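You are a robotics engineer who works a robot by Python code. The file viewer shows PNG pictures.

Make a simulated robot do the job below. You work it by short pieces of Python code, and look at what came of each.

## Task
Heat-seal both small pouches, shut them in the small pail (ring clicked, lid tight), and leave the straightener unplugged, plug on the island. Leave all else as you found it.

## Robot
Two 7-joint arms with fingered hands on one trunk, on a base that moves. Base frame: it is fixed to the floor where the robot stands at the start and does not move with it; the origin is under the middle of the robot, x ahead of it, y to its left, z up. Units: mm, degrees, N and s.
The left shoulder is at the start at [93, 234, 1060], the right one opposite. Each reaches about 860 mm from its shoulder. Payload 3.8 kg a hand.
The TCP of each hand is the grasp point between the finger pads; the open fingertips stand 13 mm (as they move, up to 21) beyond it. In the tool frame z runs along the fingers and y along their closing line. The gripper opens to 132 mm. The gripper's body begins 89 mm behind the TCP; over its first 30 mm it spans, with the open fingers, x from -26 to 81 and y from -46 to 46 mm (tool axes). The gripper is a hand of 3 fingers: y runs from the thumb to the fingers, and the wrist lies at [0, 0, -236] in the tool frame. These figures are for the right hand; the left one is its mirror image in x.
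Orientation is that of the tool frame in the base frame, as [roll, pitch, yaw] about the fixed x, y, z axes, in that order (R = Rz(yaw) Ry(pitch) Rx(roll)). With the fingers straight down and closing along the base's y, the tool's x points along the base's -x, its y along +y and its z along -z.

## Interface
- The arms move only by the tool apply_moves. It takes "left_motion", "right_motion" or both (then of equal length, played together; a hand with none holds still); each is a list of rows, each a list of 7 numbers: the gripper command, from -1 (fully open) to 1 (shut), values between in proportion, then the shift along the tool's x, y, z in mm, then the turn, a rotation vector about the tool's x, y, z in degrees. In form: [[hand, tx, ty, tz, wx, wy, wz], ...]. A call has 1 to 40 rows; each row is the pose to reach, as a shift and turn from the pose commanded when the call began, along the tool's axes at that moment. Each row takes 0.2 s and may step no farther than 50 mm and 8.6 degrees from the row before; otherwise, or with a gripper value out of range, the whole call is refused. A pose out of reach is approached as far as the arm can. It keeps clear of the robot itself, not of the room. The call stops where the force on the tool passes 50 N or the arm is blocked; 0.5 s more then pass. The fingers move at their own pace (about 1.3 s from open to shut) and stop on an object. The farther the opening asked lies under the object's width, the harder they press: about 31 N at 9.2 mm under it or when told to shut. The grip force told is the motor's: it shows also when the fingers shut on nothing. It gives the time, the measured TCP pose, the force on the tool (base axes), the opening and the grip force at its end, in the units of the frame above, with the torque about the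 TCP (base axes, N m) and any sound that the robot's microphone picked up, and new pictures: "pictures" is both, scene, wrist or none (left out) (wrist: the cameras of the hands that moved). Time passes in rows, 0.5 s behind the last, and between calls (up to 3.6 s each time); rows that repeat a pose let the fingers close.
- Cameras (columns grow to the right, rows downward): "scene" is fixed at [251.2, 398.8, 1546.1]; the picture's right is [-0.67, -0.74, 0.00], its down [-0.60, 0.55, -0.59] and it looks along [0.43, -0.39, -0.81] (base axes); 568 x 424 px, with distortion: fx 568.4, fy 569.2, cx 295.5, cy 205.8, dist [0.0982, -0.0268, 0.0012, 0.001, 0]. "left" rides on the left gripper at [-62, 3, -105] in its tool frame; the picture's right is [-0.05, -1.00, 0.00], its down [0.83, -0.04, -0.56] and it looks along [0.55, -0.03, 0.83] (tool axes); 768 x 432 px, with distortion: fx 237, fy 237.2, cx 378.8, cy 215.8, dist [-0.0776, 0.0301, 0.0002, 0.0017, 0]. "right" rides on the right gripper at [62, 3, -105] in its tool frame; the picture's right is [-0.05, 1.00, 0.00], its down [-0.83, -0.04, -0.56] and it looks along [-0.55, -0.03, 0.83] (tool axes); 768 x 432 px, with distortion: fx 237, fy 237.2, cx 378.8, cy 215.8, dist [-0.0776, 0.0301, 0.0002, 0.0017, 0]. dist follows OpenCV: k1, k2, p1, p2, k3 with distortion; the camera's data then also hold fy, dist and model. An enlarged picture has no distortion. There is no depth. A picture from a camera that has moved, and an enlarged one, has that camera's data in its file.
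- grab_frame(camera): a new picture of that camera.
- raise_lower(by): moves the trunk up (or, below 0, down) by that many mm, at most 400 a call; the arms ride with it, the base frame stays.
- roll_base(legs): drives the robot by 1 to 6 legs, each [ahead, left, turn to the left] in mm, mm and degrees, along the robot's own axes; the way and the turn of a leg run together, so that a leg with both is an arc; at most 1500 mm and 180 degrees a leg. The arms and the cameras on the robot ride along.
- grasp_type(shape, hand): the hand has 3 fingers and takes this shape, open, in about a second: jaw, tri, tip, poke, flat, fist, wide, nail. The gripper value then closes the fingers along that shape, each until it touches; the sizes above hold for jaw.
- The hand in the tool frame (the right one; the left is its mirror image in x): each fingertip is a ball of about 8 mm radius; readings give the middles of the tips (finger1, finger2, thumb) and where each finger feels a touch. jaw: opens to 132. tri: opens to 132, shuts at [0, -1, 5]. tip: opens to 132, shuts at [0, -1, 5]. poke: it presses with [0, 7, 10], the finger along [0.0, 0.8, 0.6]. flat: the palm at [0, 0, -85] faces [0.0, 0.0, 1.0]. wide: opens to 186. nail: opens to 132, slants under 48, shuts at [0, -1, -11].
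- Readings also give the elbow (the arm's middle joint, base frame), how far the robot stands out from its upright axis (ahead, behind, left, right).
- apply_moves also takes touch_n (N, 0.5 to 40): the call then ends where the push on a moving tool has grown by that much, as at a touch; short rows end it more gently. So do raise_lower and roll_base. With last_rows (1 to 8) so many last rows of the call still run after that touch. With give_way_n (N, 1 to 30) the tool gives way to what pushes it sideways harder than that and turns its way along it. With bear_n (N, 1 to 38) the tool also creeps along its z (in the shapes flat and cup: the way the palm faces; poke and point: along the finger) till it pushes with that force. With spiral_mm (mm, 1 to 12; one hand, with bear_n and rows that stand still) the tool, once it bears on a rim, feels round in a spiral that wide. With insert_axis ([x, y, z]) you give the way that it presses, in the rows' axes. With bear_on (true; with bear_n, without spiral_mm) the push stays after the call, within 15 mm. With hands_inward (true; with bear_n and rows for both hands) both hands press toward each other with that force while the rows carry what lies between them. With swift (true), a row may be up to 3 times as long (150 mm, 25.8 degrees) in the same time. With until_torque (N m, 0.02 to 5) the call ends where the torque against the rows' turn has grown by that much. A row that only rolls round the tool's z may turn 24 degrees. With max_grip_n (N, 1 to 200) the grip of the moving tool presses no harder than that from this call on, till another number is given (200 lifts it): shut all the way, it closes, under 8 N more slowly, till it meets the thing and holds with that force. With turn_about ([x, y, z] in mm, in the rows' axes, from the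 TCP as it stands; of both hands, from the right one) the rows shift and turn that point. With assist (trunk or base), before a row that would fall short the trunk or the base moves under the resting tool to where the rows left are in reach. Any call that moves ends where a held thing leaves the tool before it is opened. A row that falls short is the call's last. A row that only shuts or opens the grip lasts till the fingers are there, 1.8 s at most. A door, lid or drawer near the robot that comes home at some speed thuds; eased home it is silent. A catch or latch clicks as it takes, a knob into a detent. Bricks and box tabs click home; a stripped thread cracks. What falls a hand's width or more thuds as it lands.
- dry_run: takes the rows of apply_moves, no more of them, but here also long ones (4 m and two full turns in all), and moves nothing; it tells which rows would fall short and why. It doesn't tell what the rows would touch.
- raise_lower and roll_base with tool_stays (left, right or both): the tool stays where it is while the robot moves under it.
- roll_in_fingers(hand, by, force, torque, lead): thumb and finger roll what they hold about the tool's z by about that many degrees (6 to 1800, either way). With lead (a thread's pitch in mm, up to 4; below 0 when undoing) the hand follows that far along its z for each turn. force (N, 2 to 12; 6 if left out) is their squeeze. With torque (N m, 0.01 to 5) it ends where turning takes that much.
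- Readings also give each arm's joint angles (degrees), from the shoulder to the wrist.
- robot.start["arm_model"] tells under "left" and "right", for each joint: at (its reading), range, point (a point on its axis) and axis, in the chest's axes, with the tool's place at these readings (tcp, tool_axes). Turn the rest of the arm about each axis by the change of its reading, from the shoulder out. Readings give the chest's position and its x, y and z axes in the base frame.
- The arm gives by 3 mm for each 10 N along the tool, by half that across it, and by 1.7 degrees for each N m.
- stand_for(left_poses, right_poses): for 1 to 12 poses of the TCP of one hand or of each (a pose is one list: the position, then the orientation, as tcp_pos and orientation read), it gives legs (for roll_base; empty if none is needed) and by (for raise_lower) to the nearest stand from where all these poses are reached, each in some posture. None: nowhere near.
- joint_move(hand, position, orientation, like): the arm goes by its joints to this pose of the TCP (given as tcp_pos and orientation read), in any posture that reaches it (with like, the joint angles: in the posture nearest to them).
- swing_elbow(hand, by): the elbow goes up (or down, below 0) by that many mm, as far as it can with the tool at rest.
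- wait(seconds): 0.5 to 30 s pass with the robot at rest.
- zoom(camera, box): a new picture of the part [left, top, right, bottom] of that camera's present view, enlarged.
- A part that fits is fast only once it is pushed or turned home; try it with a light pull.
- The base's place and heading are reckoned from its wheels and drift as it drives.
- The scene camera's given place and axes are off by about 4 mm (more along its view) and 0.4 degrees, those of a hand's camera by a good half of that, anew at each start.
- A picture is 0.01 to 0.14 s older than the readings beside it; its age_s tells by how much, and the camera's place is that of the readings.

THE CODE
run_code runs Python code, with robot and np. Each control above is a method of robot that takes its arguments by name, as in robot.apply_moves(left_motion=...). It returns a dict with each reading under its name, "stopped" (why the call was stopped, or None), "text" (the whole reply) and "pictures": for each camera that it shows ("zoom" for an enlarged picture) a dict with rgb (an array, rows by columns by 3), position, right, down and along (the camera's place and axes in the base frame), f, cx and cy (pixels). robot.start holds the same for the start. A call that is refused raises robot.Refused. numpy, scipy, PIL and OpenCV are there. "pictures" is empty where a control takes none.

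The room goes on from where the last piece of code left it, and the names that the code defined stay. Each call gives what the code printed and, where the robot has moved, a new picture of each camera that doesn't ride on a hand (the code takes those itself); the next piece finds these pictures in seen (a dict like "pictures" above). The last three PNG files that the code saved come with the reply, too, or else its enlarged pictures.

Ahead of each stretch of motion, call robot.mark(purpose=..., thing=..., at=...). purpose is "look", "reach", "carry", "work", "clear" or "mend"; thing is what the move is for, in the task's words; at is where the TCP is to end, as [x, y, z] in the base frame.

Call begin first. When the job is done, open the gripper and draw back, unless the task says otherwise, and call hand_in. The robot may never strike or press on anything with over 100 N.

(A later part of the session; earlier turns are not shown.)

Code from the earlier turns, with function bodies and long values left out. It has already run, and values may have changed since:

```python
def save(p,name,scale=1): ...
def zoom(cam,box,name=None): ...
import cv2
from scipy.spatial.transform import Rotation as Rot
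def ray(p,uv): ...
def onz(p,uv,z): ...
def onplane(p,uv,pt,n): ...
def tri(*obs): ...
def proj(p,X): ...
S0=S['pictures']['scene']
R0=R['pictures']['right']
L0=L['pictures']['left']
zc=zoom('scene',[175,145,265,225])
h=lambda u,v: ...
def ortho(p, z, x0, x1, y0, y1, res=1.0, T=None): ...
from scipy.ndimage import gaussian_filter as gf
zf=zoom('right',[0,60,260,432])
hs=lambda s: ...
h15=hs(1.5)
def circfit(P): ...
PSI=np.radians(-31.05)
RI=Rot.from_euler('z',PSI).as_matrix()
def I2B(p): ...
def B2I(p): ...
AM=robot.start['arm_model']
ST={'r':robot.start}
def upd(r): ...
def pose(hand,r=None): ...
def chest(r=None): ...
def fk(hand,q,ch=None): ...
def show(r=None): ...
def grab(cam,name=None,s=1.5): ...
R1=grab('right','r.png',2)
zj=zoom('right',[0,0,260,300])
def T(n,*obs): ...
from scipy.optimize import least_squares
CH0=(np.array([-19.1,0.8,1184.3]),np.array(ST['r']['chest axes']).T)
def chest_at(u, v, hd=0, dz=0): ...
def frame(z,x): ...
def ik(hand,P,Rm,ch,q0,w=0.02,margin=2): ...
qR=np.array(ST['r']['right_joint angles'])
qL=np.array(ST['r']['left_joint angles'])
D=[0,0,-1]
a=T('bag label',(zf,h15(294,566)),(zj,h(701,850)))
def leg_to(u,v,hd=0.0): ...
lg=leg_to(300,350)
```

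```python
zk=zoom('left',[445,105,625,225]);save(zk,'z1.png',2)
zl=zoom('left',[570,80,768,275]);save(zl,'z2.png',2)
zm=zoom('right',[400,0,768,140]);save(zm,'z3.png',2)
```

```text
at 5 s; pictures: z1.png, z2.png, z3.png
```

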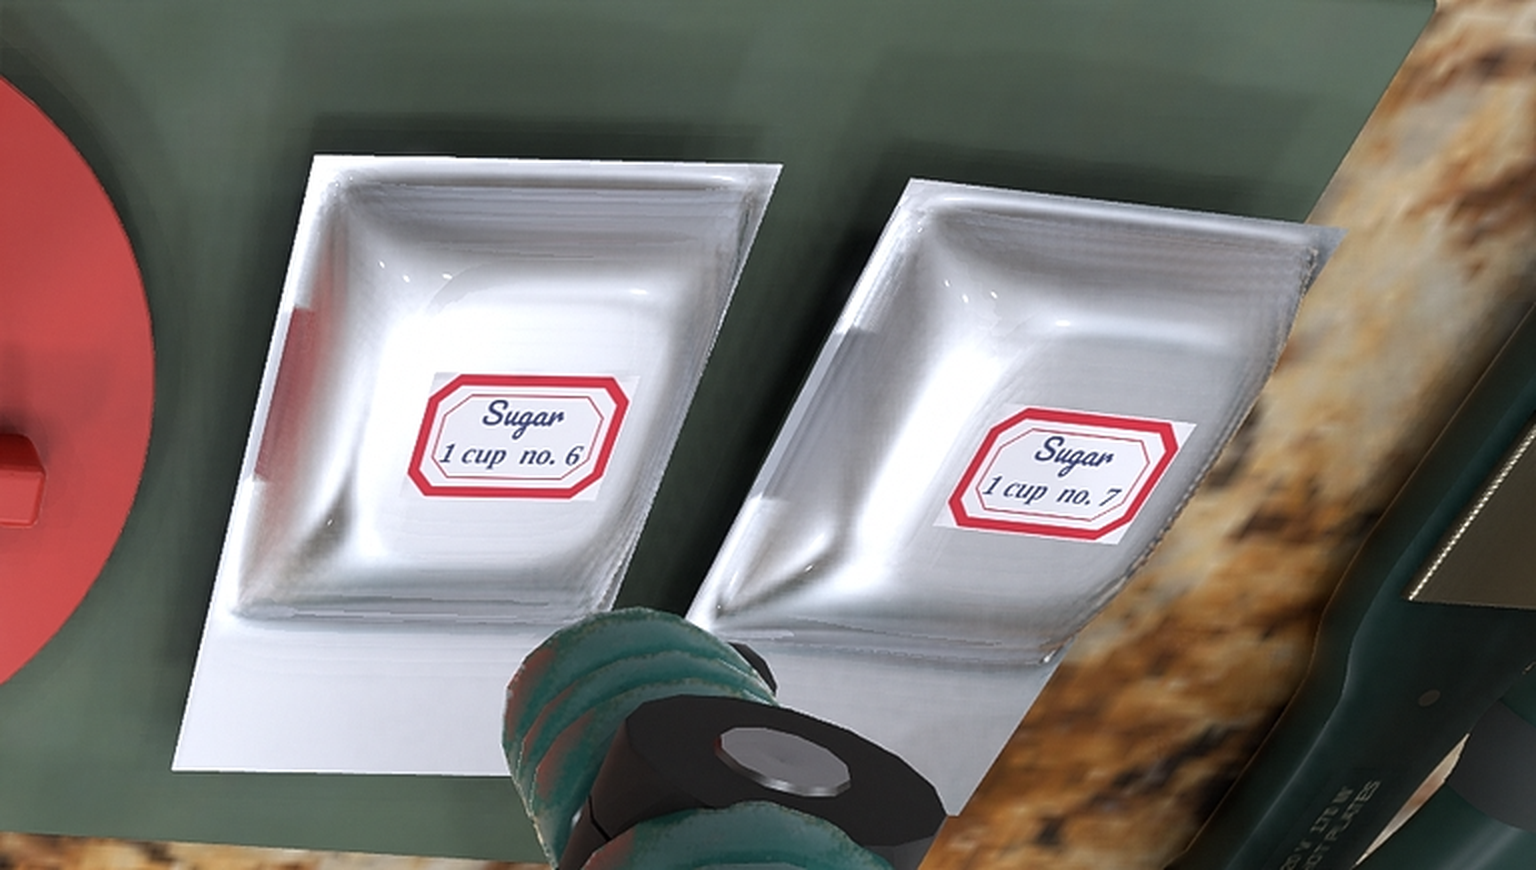

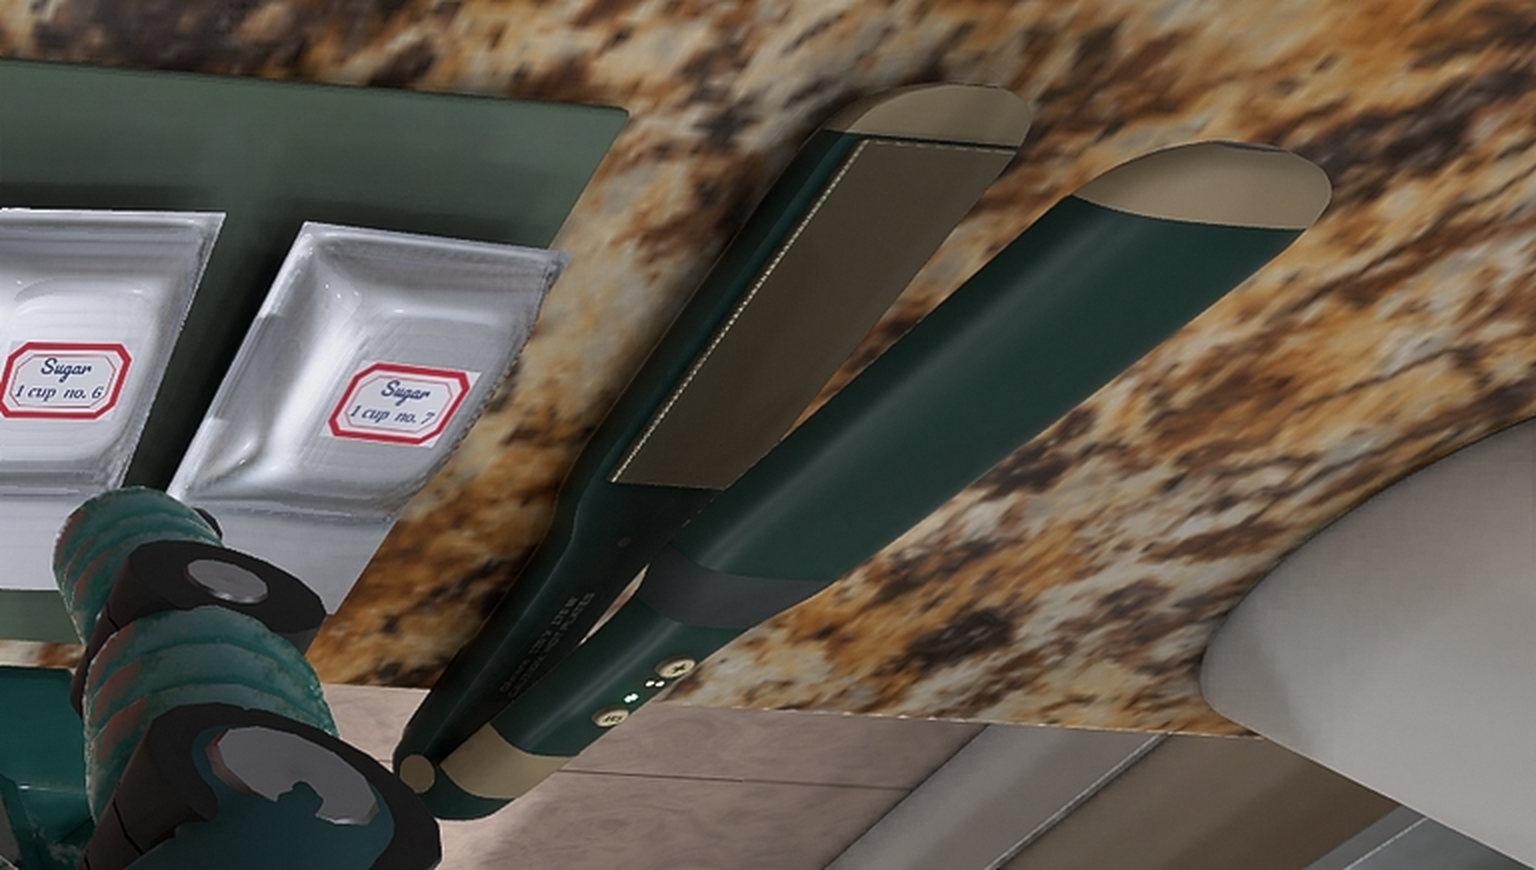

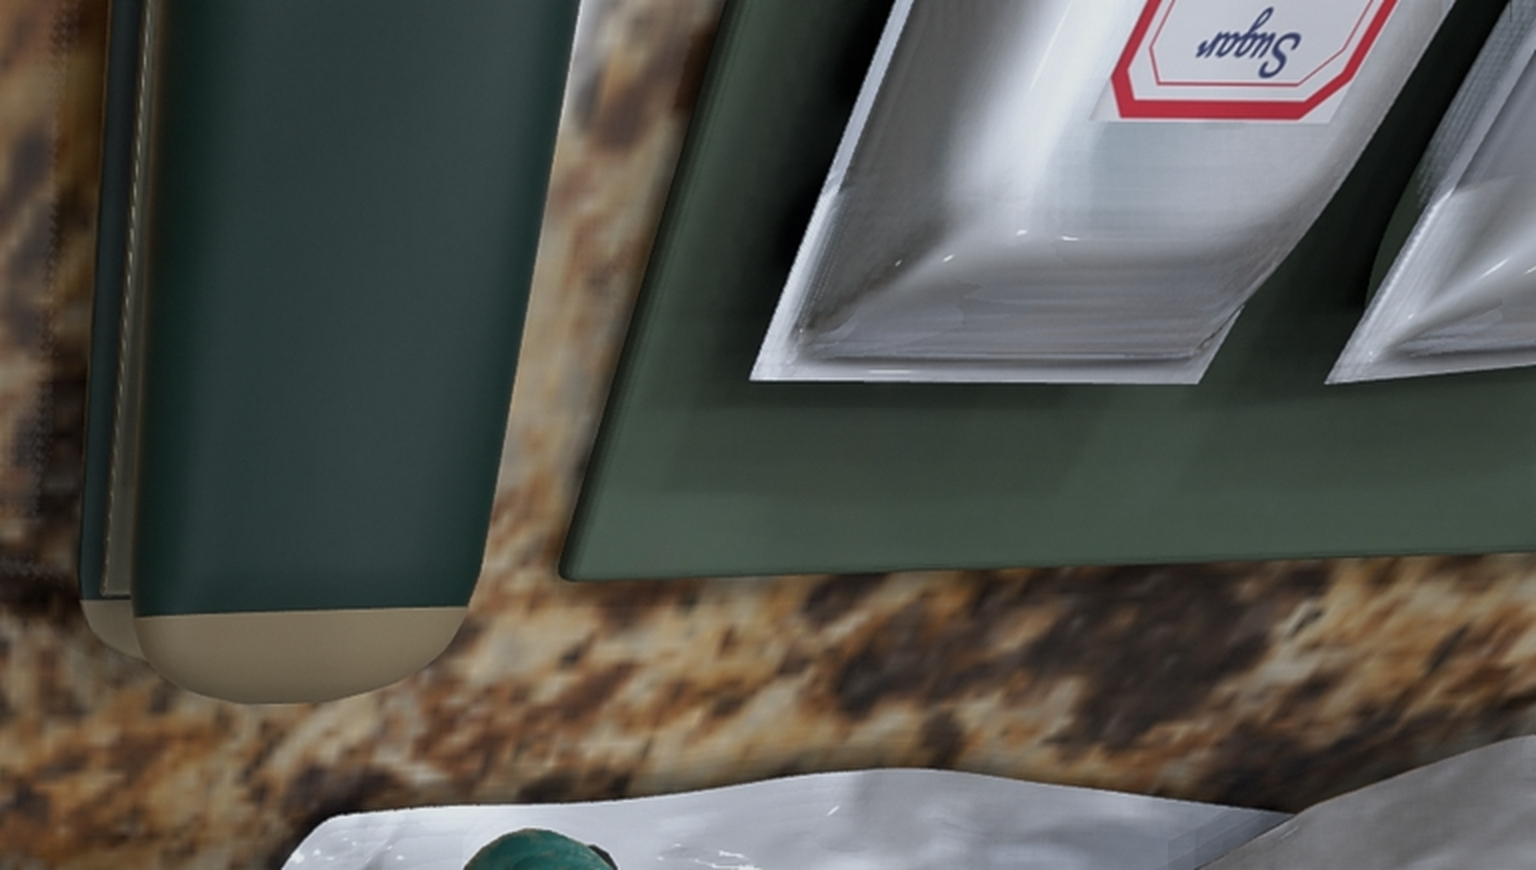

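```python
T('p7 back R',(zk,h(1348,230)),(zm,h(750,380)))
T('p7 back L',(zk,h(910,179)),(zm,h(1198,384)))
T('p6 back R',(zk,h(784,164)),(zm,h(1325,385)))
T('p7 label back R',(zk,h(1197,423)),(zm,h(1090,121)))
T('p7 label back L',(zk,h(1003,406)),(zm,h(1329,124)))
T('mat far R',(zl,h(628,110)),(zm,h(563,578)))
T('plate far R',(zl,h(1019,152)),(zm,h(101,596)))
def orthoI(p,z,u0,u1,v0,v1,res=1.0): return ortho(p,z,u0,u1,v0,v1,res,T=lambda P:P@RI.T)
def match(pa,pb,box,zs,sig=8):
    out=[]
    for z in zs:
        a=orthoI(pa,z,*box,res=.5).astype(np.float32).mean(2);b=orthoI(pb,z,*box,res=.5).astype(np.float32).mean(2)
        a=a-gf(a,sig*2);b=b-gf(b,sig*2)
        m=cv2.matchTemplate(a,b[10:-10,10:-10],cv2.TM_CCOEFF_NORMED);i=np.unravel_index(m.argmax(),m.shape)
        out.append((z,round(float(m.max()),2),(i[0]-10)*.5,(i[1]-10)*.5))
    return out
print(match(zl,zm,(828,858,315,400),[908,910,912,914,916]))
for z in (938,940):
  for n,q in dict(p6bl=(314,155),p6br=(784,164),p6fl=(172,770),p6sh=(225,617),p7bl=(910,179),p7br=(1348,230),p7fr=(957,816),p7shr=(1057,667)).items(): print(z,n,B2I(onz(zk,h(*q),z)))
for z in (925,927):
  for n,q in dict(farL=(865,141),farR=(1019,152),nearL=(611,482),nearR=(724,489)).items(): print(z,n,B2I(onz(zl,h(*q),z)))
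```

```text
p7 back R [778.8 369.3 939.7] [0.3 0.3]
p7 back L [783.7 458.8 939.1] [0.6 0.6]
p6 back R [785.2 484.2 939. ] [0.7 0.7]
p7 label back R [745.8 396.3 959.9] [0.4 0.4]
p7 label back L [747.6 435.8 959.6] [1. 1.]
mat far R [817.1 356.6 916.6] [0.2 0.2]
plate far R [813.3 244.5 932.3] [0.6 0.6]
[(908, 0.54, np.float64(1.0), np.float64(5.0)), (910, 0.55, np.float64(0.5), np.float64(2.5)), (912, 0.56, np.float64(0.0), np.float64(-1.0)), (914, 0.57, np.float64(-0.5), np.float64(-4.0)), (916, 0.5, np.float64(-1.5), np.float64(-5.0))]
938 p6bl [781.  574.2 938. ]
938 p6br [784.3 483.6 938. ]
938 p6fl [641.4 568.9 938. ]
938 p6sh [682.5 566.4 938. ]
938 p7bl [782.9 458.1 938. ]
938 p7br [778.1 367.5 938. ]
938 p7fr [638.5 374.9 938. ]
938 p7shr [680.  372.6 938. ]
940 p6bl [781.4 575.  940. ]
940 p6br [784.6 484.9 940. ]
940 p6fl [642.7 569.7 940. ]
940 p6sh [683.5 567.3 940. ]
940 p7bl [783.3 459.6 940. ]
940 p7br [778.6 369.6 940. ]
940 p7fr [639.7 376.9 940. ]
940 p7shr [681.  374.6 940. ]
925 farL [813.6 285.2 925. ]
925 farR [813.1 234.3 925. ]
925 nearL [695.  287.4 925. ]
925 nearR [694.4 242.7 925. ]
927 farL [813.7 287.6 927. ]
927 farR [813.3 237.  927. ]
927 nearL [695.9 289.8 927. ]
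927 nearR [695.3 245.4 927. ]
at 5 s; pictures: none, as the robot has not moved
```

```python
from scipy.spatial.transform import Slerp
GRIP={'left':-1.0,'right':-1.0}
def gw(w): return float(np.clip(1-w/66.0,-1,1))
def poseI(hand,r=None):
    P,Rm=pose(hand,r);return B2I(P),RI.T@Rm
def Rz(a): return Rot.from_euler('z',a,degrees=True).as_matrix()
def Rax(ax,a):
    ax=np.array(ax,float);return Rot.from_rotvec(ax/np.linalg.norm(ax)*np.radians(a)).as_matrix()
RD=frame([0,0,-1],[-1,0,0])
def path(hand,wps,vmax=40,wmax=7.5,blend=35,n=None,start=None,ease=True):
    """wps: list of (P,R,g) in island frame (None keeps). returns list of (P,R,g)"""
    P0,R0_=start or poseI(hand);W=[(P0,R0_,GRIP[hand])]
    for P,Rm,g in wps:
        W.append((W[-1][0] if P is None else np.array(P,float),W[-1][1] if Rm is None else Rm,W[-1][2] if g is None else g))
    d=[max(np.linalg.norm(b[0]-a[0])/vmax,np.degrees(Rot.from_matrix(a[1].T@b[1]).magnitude())/wmax,1e-3) for a,b in zip(W,W[1:])]
    s=np.r_[0,np.cumsum(d)];Lh=s[-1]
    sl=Slerp(s,Rot.from_matrix([w[1] for w in W]));PP=np.array([w[0] for w in W]);G=[w[2] for w in W]
    lin=lambda t:np.array([np.interp(t,s,PP[:,i]) for i in range(3)])
    def pos(t):
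        for i in range(1,len(s)-1):
            b=min(blend/vmax,d[i-1]/2,d[i]/2)
            if abs(t-s[i])<b:
                a=(t-s[i]+b)/(2*b);return (1-a)**2*lin(s[i]-b)+2*a*(1-a)*PP[i]+a*a*lin(s[i]+b)
        return lin(t)
    N=n or int(np.ceil(Lh+(1.6 if ease else 0)))
    v=np.ones(N)
    if ease and N>=4: v[0]=v[-1]=.4;v[1]=v[-2]=.8
    ts=np.minimum(np.cumsum(v)/v.sum()*Lh,Lh)
    return [(pos(t),sl([t]).as_matrix()[0],float(np.interp(t,s,G))) for t in ts]
def rows_of(hand,pl,start=None):
    P0,R0_=start or poseI(hand)
    return [[float(g)]+(R0_.T@(P-P0)).tolist()+Rot.from_matrix(R0_.T@Rm).as_rotvec(degrees=True).tolist() for P,Rm,g in pl]
def pad(a,n): return a+[a[-1]]*(n-len(a))
def go(left=None,right=None,dry=False,quiet=False,**kw):
    a={}
    n=max(len(left or []),len(right or []))
    if left: a['left_motion']=rows_of('left',pad(left,n))
    if right: a['right_motion']=rows_of('right',pad(right,n))
    if dry:
        r=robot.dry_run(**a);print(n,'rows; DRY:',r['text']);return r
    r=upd(robot.apply_moves(**a,**kw))
    if left: GRIP['left']=left[-1][2]
    if right: GRIP['right']=right[-1][2]
    if not quiet: show()
    return r
def mark(p,t,at): robot.mark(purpose=p,thing=t,at=[float(x) for x in I2B(at)])
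R7=Rz(-3.0)@RD
ax7=Rz(-3.0)@np.array([1.,0,0]);lat7=Rz(-3.0)@np.array([0,1.,0])
G7=np.array([781.2,414.2,939])-ax7*48-lat7*2.7
pl=path('right',[((790,300,1075),None,None),(G7+[0,0,65],R7,gw(100))],blend=60)
for p in pl: print(p[0],round(p[2],2))
go(right=pl,dry=True)
```

```text
[ 829.9  211.6 1077.3] -1.0
[ 818.5  236.9 1076.6] -1.0
[ 804.3  268.2 1074.9] -1.0
[ 790.3  298.3 1068.5] -1.0
[ 776.5  327.  1057.2] -0.88
[ 762.9  354.3 1041.2] -0.77
[ 749.4  381.5 1024.3] -0.65
[ 738.5  403.2 1010.8] -0.56
[ 733.1  414.  1004. ] -0.52
9 rows; DRY: every row is in reach
right fingertips at the last pose, as now bent (base frame): [[873.0, 45.0, 1000.0], [893.0, 31.0, 1000.0], [800.0, -86.0, 1001.0]]
at 5 s; pictures: scene
```

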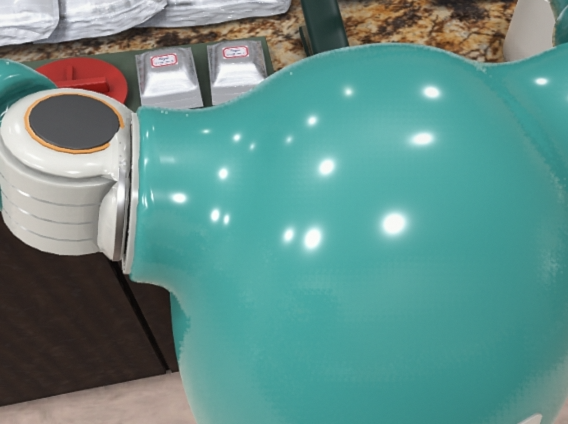

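```python
mark('reach','small pouch no. 7',G7)
r=go(right=pl)
print(r['right_fingertips'])
R3=grab('right','r.png',2);L3=grab('left')
zn=zoom('left',[445,105,700,260]);save(zn,'z1.png',2)
```

```text
t 8.4 stopped: None
left I [ 783.2  703.3 1163.5] x [-1.0, -0.0, 0.0] y [-0.0, 1.0, -0.0] z [-0.0, -0.0, -1.0] F [ 0.3 -1.1  0.1] T [-0.01, -0.03, -0.01] w 132.2 g 0.0 q [92.5, 70.3, -52.3, 76.1, -84.4, 115.2, -60.7] elb [ 535.2  806.4 1272.4]
right I [ 732.4  413.8 1005.5] x [-1.0, 0.05, -0.0] y [0.05, 1.0, 0.0] z [0.0, 0.0, -1.0] F [ 0.2 -0.3  0.2] T [-0.03, 0.04, 0.01] w 97.9 g 0.0 q [96.9, 20.9, -66.4, 78.5, 89.2, -96.4, -10.0] elb [ 634.3  134.5 1208.7]
base [289. 348.] -0.3 trunk [-482.0, 0.0]
   right joints allow a turn about the tool's z of : [180.0, -160.0]
[[11.8, 57.9, 4.6], [-11.7, 58.1, 4.6], [0.0, -58.5, 3.7]]
at 8 s; pictures: scene, r.png, z1.png
```

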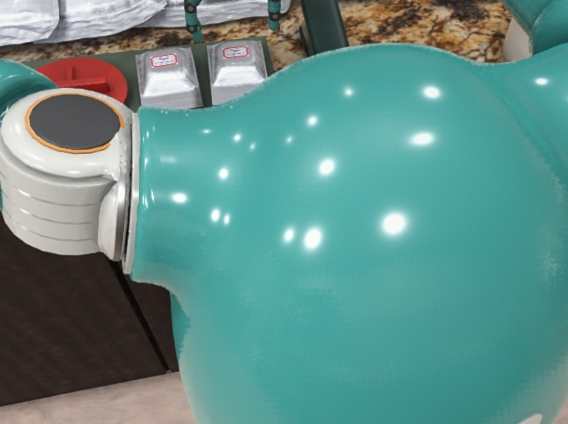

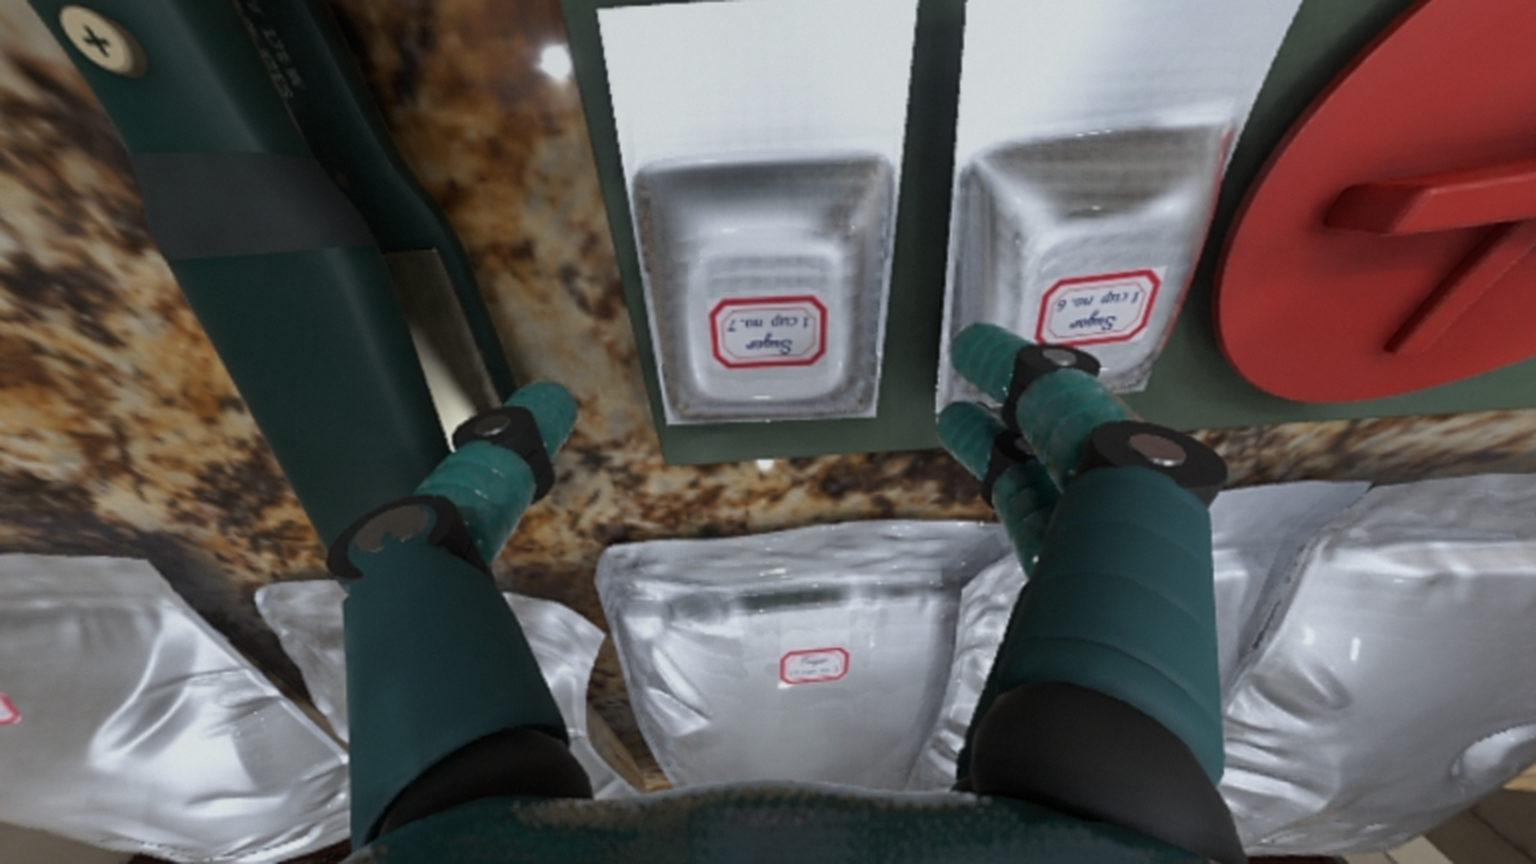

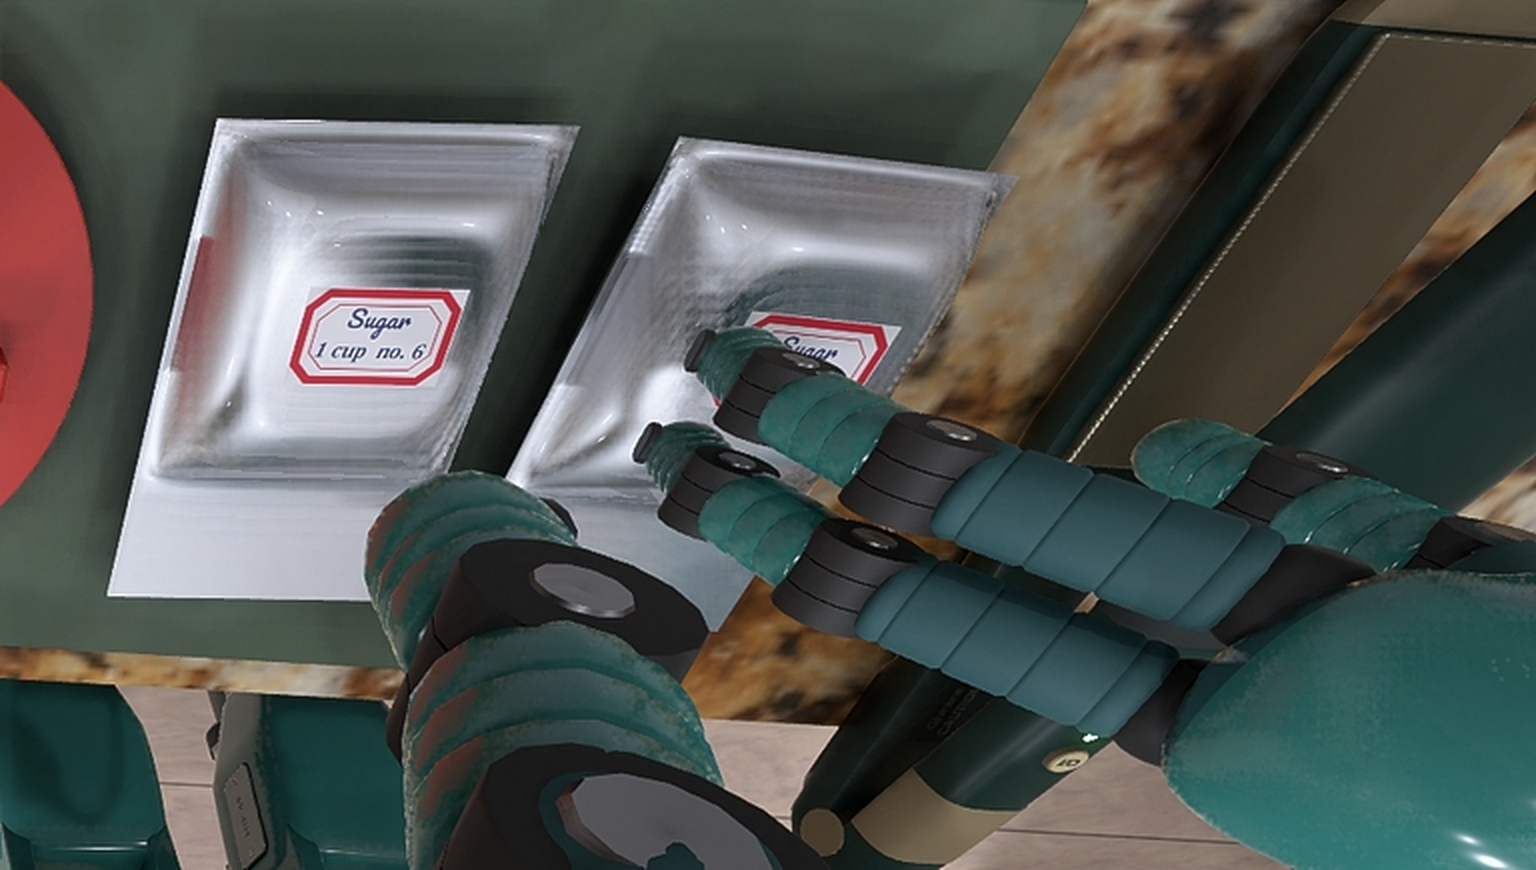

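```python
for n,q in dict(p7fr=(597,9),p7br=(667,424),p7bl=(876,417),p7lm=(894,225),p6rm=(952,225),p6br=(936,415)).items(): print(n,B2I(onz(R3,h(*q),939.3)))
T('plate near L',(R3,h(433,250)),(zl,h(611,482)))
P,Rm=poseI('right');print([P+Rm@np.array(t) for t in r['right_fingertips']])
```

```text
p7fr [638.4 379.9 939.3]
p7br [776.6 371.7 939.3]
p7bl [782.5 461.1 939.3]
p7lm [705.3 465.  939.3]
p6rm [707.1 485.  939.3]
p6br [784.2 486.9 939.3]
plate near L [697.1 296.  930.8] [1.2 1.2]
[array([ 723.5,  472.2, 1001.1]), array([ 747. ,  471.2, 1001.1]), array([ 729.5,  355.3, 1001.6])]
at 8 s; pictures: none, as the robot has not moved
```

```python
G7=np.array([731.5,416.0,940.0])
mark('reach','small pouch no. 7',G7)
pl=path('right',[(G7+[0,0,30],None,None),(G7,None,None)],vmax=16)
r=go(right=pl,touch_n=6)
if not r['stopped']:
    P,Rm=poseI('right')
    pl=[(P+[0,1.3,0],Rm,gw(60))]*2
    r=go(right=pl,max_grip_n=14);print(r['text'])
R4=grab('right','r.png',2)
```

```text
t 11.5 stopped: None
left I [ 783.7  703.  1163.8] x [-1.0, -0.0, 0.0] y [-0.0, 1.0, -0.0] z [-0.0, -0.0, -1.0] F [0.3 0.4 0.4] T [-0.02, -0.0, 0.0] w 132.2 g 0.1 q [92.5, 70.3, -52.3, 76.1, -84.4, 115.2, -60.7] elb [ 535.2  806.4 1272.4]
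right I [733.2 416.  941.3] x [-1.0, 0.05, -0.0] y [0.05, 1.0, 0.0] z [0.0, 0.0, -1.0] F [ 0.9 -0.1 -0.4] T [0.0, 0.01, -0.01] w 98.0 g 0.0 q [91.8, 19.2, -70.8, 78.4, 84.9, -90.7, -10.1] elb [ 634.6  132.5 1172.2]
base [289. 348.] -0.3 trunk [-482.0, 0.0]
   right joints allow a turn about the tool's z of : [180.0, -160.0]
t 12.4 stopped: None
left I [ 783.6  702.9 1163.9] x [-1.0, -0.0, 0.0] y [-0.0, 1.0, -0.0] z [-0.0, -0.0, -1.0] F [-0.7 -0.2 -0.4] T [0.01, 0.03, 0.01] w 132.2 g 0.2 q [92.5, 70.3, -52.3, 76.1, -84.4, 115.2, -60.7] elb [ 535.2  806.4 1272.4]
right I [731.8 416.5 939.5] x [-1.0, 0.05, -0.0] y [0.05, 1.0, 0.0] z [0.0, 0.0, -1.0] F [-0.5 -0.1 -0.3] T [-0.01, -0.02, -0.02] w 81.6 g 14.2 q [91.8, 19.0, -70.9, 78.2, 84.9, -90.7, -10.1] elb [ 635.9  132.3 1174.3]
base [289. 348.] -0.3 trunk [-482.0, 0.0]
   right_touch : [[12.4, 45.0, -4.9], [-12.2, 45.3, -5.4], [0.3, -42.5, 3.6]]
   right joints allow a turn about the tool's z of : [180.0, -160.0]
time_s: 12.4
left_tcp_pos: [1033.9, 198.0, 1163.9]
left_orientation: [-179.9, -0.1, 149.2]
left_contact_force: [-0.7, 0.2, -0.4]
left_torque: [0.02, 0.02, 0.01]
left_width: 132.2
left_finger_force: 0.2
left_shape: jaw
left_fingertips: [[-11.9, 74.1, 5.4], [11.7, 73.6, 4.8], [-0.3, -75.4, 4.2]]
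left_joint angles: [92.5, 70.3, -52.3, 76.1, -84.4, 115.2, -60.7]
left_elbow: [874.4, 414.8, 1272.4]
right_tcp_pos: [841.8, -20.6, 939.5]
right_orientation: [179.9, 0.2, 146.1]
right_contact_force: [-0.5, 0.2, -0.3]
right_torque: [-0.02, -0.01, -0.02]
right_width: 81.6
right_finger_force: 14.2
right_shape: jaw
right_fingertips: [[12.0, 47.2, 5.5], [-12.2, 45.7, 6.6], [0.1, -50.6, 5.2]]
right_touch: [[12.4, 45.0, -4.9], [-12.2, 45.3, -5.4], [0.3, -42.5, 3.6]]
right_joint angles: [91.8, 19.0, -70.9, 78.2, 84.9, -90.7, -10.1]
right_elbow: [613.0, -214.6, 1174.3]
right joints allow a turn about the tool's z of: [180.0, -160.0]
trunk travel left (down, up): [-482.0, 0.0]
robot x, y, heading: [427.1, 149.1, -31.4]
stands out: [581.0, 280.0, 530.0, 307.0]
chest position: [409.7, 156.5, 1183.6]
chest axes: [[0.8513, -0.5108, -0.12], [0.5146, 0.8575, 0.0], [0.1029, -0.0618, 0.9928]]
at 12 s; pictures: scene, r.png
```

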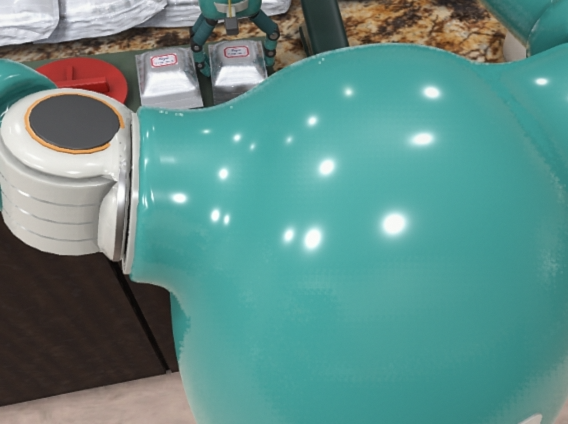

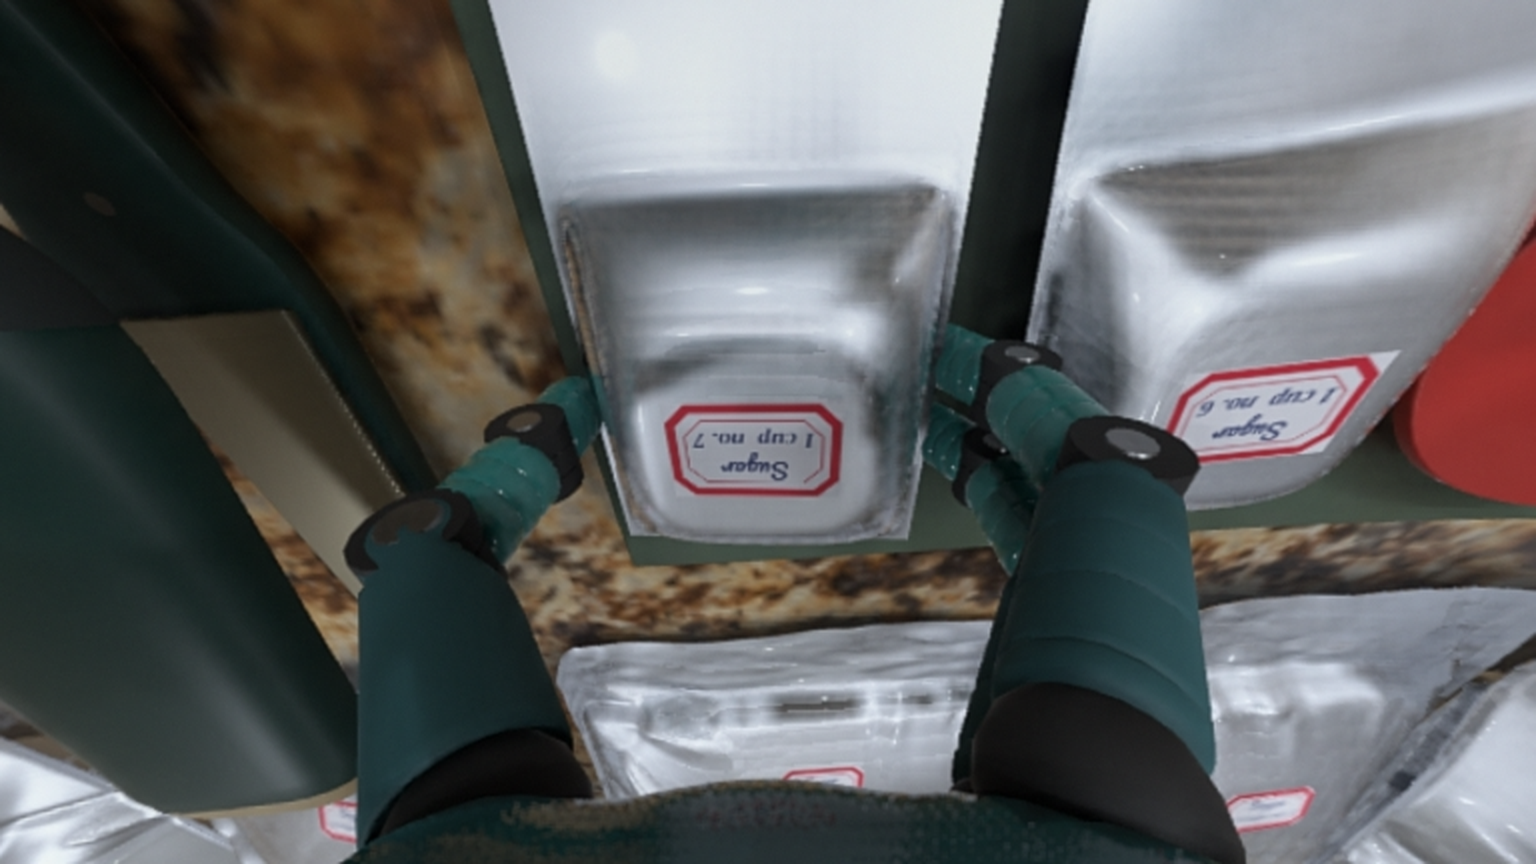

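```python
RS=Rz(-90)@RD
P,Rm=poseI('right')
pl=path('right',[(P+[0,0,35],None,None),(P+[0,-8,118],Rz(-10)@RD,None),((755.5,130,1058),Rz(-84)@RD,None),((755.5,122,985),RS,None),((755.5,132,946),RS,None)],vmax=32,wmax=7,blend=45)
for p in pl: 
    print(p[0],round(np.degrees(np.arctan2(p[1][1,0],p[1][0,0]))), 'flap',p[0]+p[1]@[92,45,0],p[0]+p[1]@[92,-45,0])
d=go(right=pl,dry=True)
```

```text
[731.8 416.5 951.9] 177 flap [642.2 466.1 951.7] [637.7 376.2 951.5]
[731.8 416.  976.7] 177 flap [642.3 465.8 976.4] [637.6 375.9 976.3]
[ 731.8  413.4 1007.5] 174 flap [ 644.7  467.3 1007.4] [ 635.8  377.7 1007.3]
[ 732.   408.2 1035.4] 172 flap [ 647.5  466.1 1035.3] [ 634.5  377.  1035.3]
[ 733.   394.9 1052.2] 167 flap [ 653.   458.9 1052.2] [ 633.4  371.  1052.2]
[ 734.8  373.3 1057.6] 161 flap [ 662.9  446.3 1057.6] [ 633.1  361.3 1057.6]
[ 737.   347.8 1057.6] 154 flap [ 674.2  428.7 1057.6] [ 634.6  347.9 1057.6]
[ 739.1  322.2 1057.7] 147 flap [ 686.4  410.  1057.7] [ 637.5  334.5 1057.7]
[ 741.3  296.7 1057.7] 140 flap [ 699.3  390.1 1057.7] [ 641.8  320.9 1057.7]
[ 743.5  271.2 1057.7] 134 flap [ 712.8  368.9 1057.7] [ 647.5  306.9 1057.7]
[ 745.7  245.7 1057.8] 127 flap [ 726.7  346.3 1057.8] [ 654.6  292.5 1057.8]
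[ 747.8  220.2 1057.8] 120 flap [ 740.9  322.3 1057.8] [ 662.9  277.4 1057.8]
[ 750.   194.6 1057.9] 113 flap [ 755.2  296.9 1057.9] [ 672.4  261.5 1057.9]
[ 752.2  169.1 1057.9] 106 flap [ 769.4  270.1 1057.9] [ 683.   244.7 1057.9]
[ 754.1  145.6 1055.2] 100 flap [ 783.2  243.8 1055.2] [ 694.4  228.8 1055.2]
[ 755.3  130.8 1040.2] 95 flap [ 792.4  226.3 1040.2] [ 702.7  218.7 1040.2]
[ 755.5  125.  1012.8] 92 flap [ 796.8  218.8 1012.8] [ 706.9  215.2 1012.8]
[755.5 124.1 982.1] 90 flap [800.5 216.1 982.1] [710.5 216.1 982.1]
[755.5 128.9 958. ] 90 flap [800.5 220.9 958. ] [710.5 220.9 958. ]
[755.5 132.  946. ] 90 flap [800.5 224.  946. ] [710.5 224.  946. ]
20 rows; DRY: every row is in reach
right fingertips at the last pose, as now bent (base frame): [[761.0, -289.0, 939.0], [748.0, -310.0, 939.0], [672.0, -250.0, 941.0]]
at 12 s; pictures: scene
```

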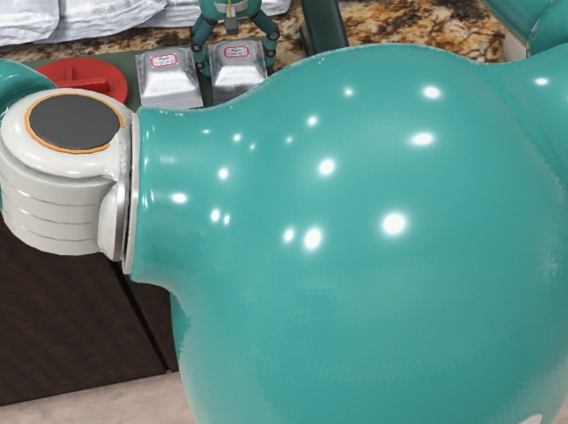

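```python
mark('carry','small pouch no. 7',(755.5,183,933))
r=go(right=pl)
R5=grab('right','r.png',2)
zo=zoom('left',[610,80,768,230]);save(zo,'z1.png',2)
```

```text
t 13.9 stopped: stopped in row 5 (right hand): the held thing left the tool; the commanded pose is now the measured one
left I [ 783.5  702.9 1163.5] x [-1.0, -0.0, 0.0] y [-0.0, 1.0, -0.0] z [-0.0, -0.0, -1.0] F [-0.5 -0.4 -0.5] T [0.0, 0.01, -0.02] w 132.2 g 0.0 q [92.5, 70.3, -52.3, 76.1, -84.4, 115.2, -60.7] elb [ 535.2  806.4 1272.4]
right I [ 732.6  410.8 1023.3] x [-0.99, 0.12, 0.0] y [0.12, 0.99, 0.01] z [0.0, 0.01, -1.0] F [ 0.1 -1.1  0.1] T [-0.01, 0.02, 0.02] w 59.4 g 0.0 q [98.4, 21.8, -65.8, 78.6, 91.1, -97.4, -6.3] elb [ 639.6  126.5 1218.8]
base [289. 348.] -0.3 trunk [-482.0, 0.0]
   right joints allow a turn about the tool's z of : [180.0, -160.0]
   stopped in row 5 (right hand) : the held thing left the tool; the commanded pose is now the measured one
at 14 s; pictures: scene, r.png, z1.png
```

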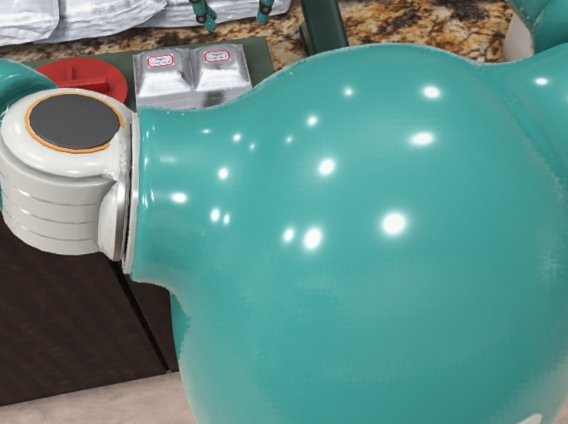

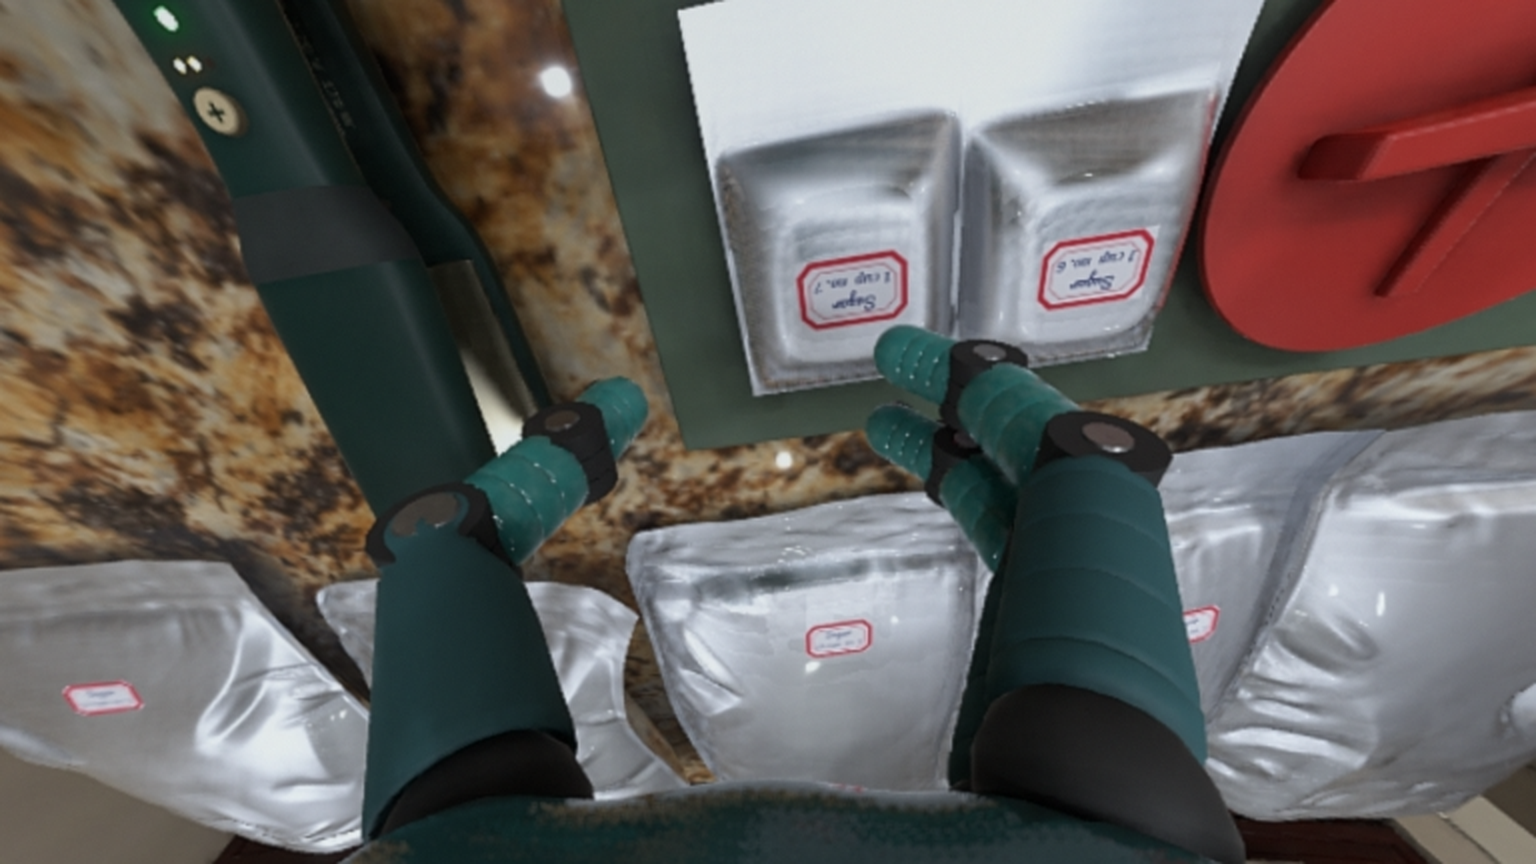

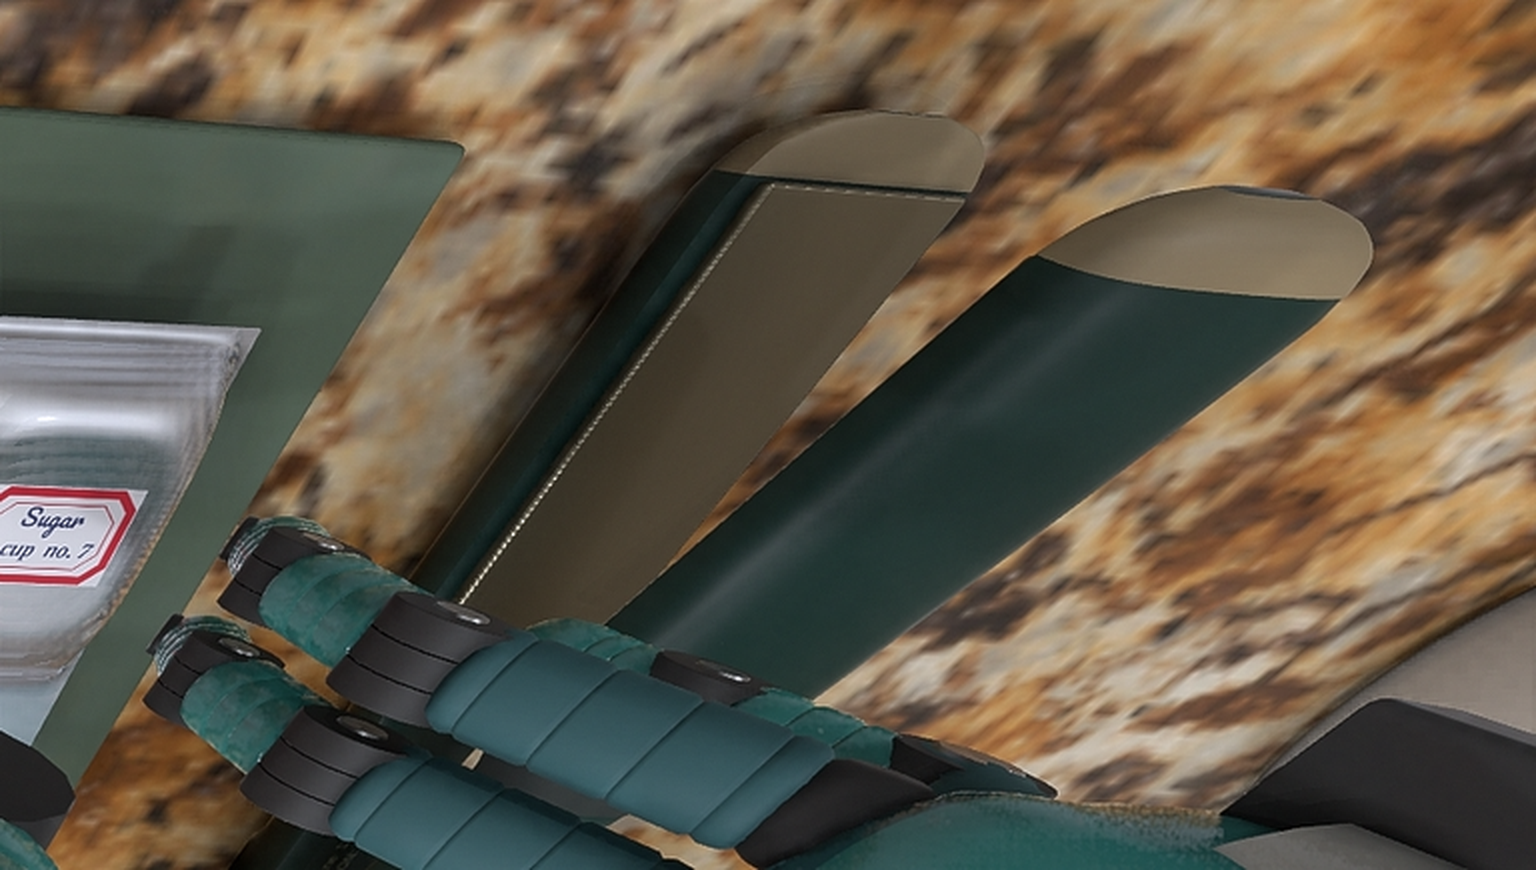

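```python
print(ST['r']['text'][:200])
zp=zoom('right',[320,0,640,210]);save(zp,'z1.png',2)
zq=zoom('left',[445,105,625,225]);save(zq,'z2.png',2)
zr=zoom('scene',[120,20,290,140]);save(zr,'z3.png',2)
```

```text
time_s: 13.9
left_tcp_pos: [1033.8, 198.1, 1163.5]
left_orientation: [-179.9, -0.1, 149.2]
left_contact_force: [-0.6, -0.1, -0.5]
left_torque: [0.01, 0.01, -0.02]
left_width: 132.2
left_finger_force:
at 14 s; pictures: z1.png, z2.png, z3.png
```

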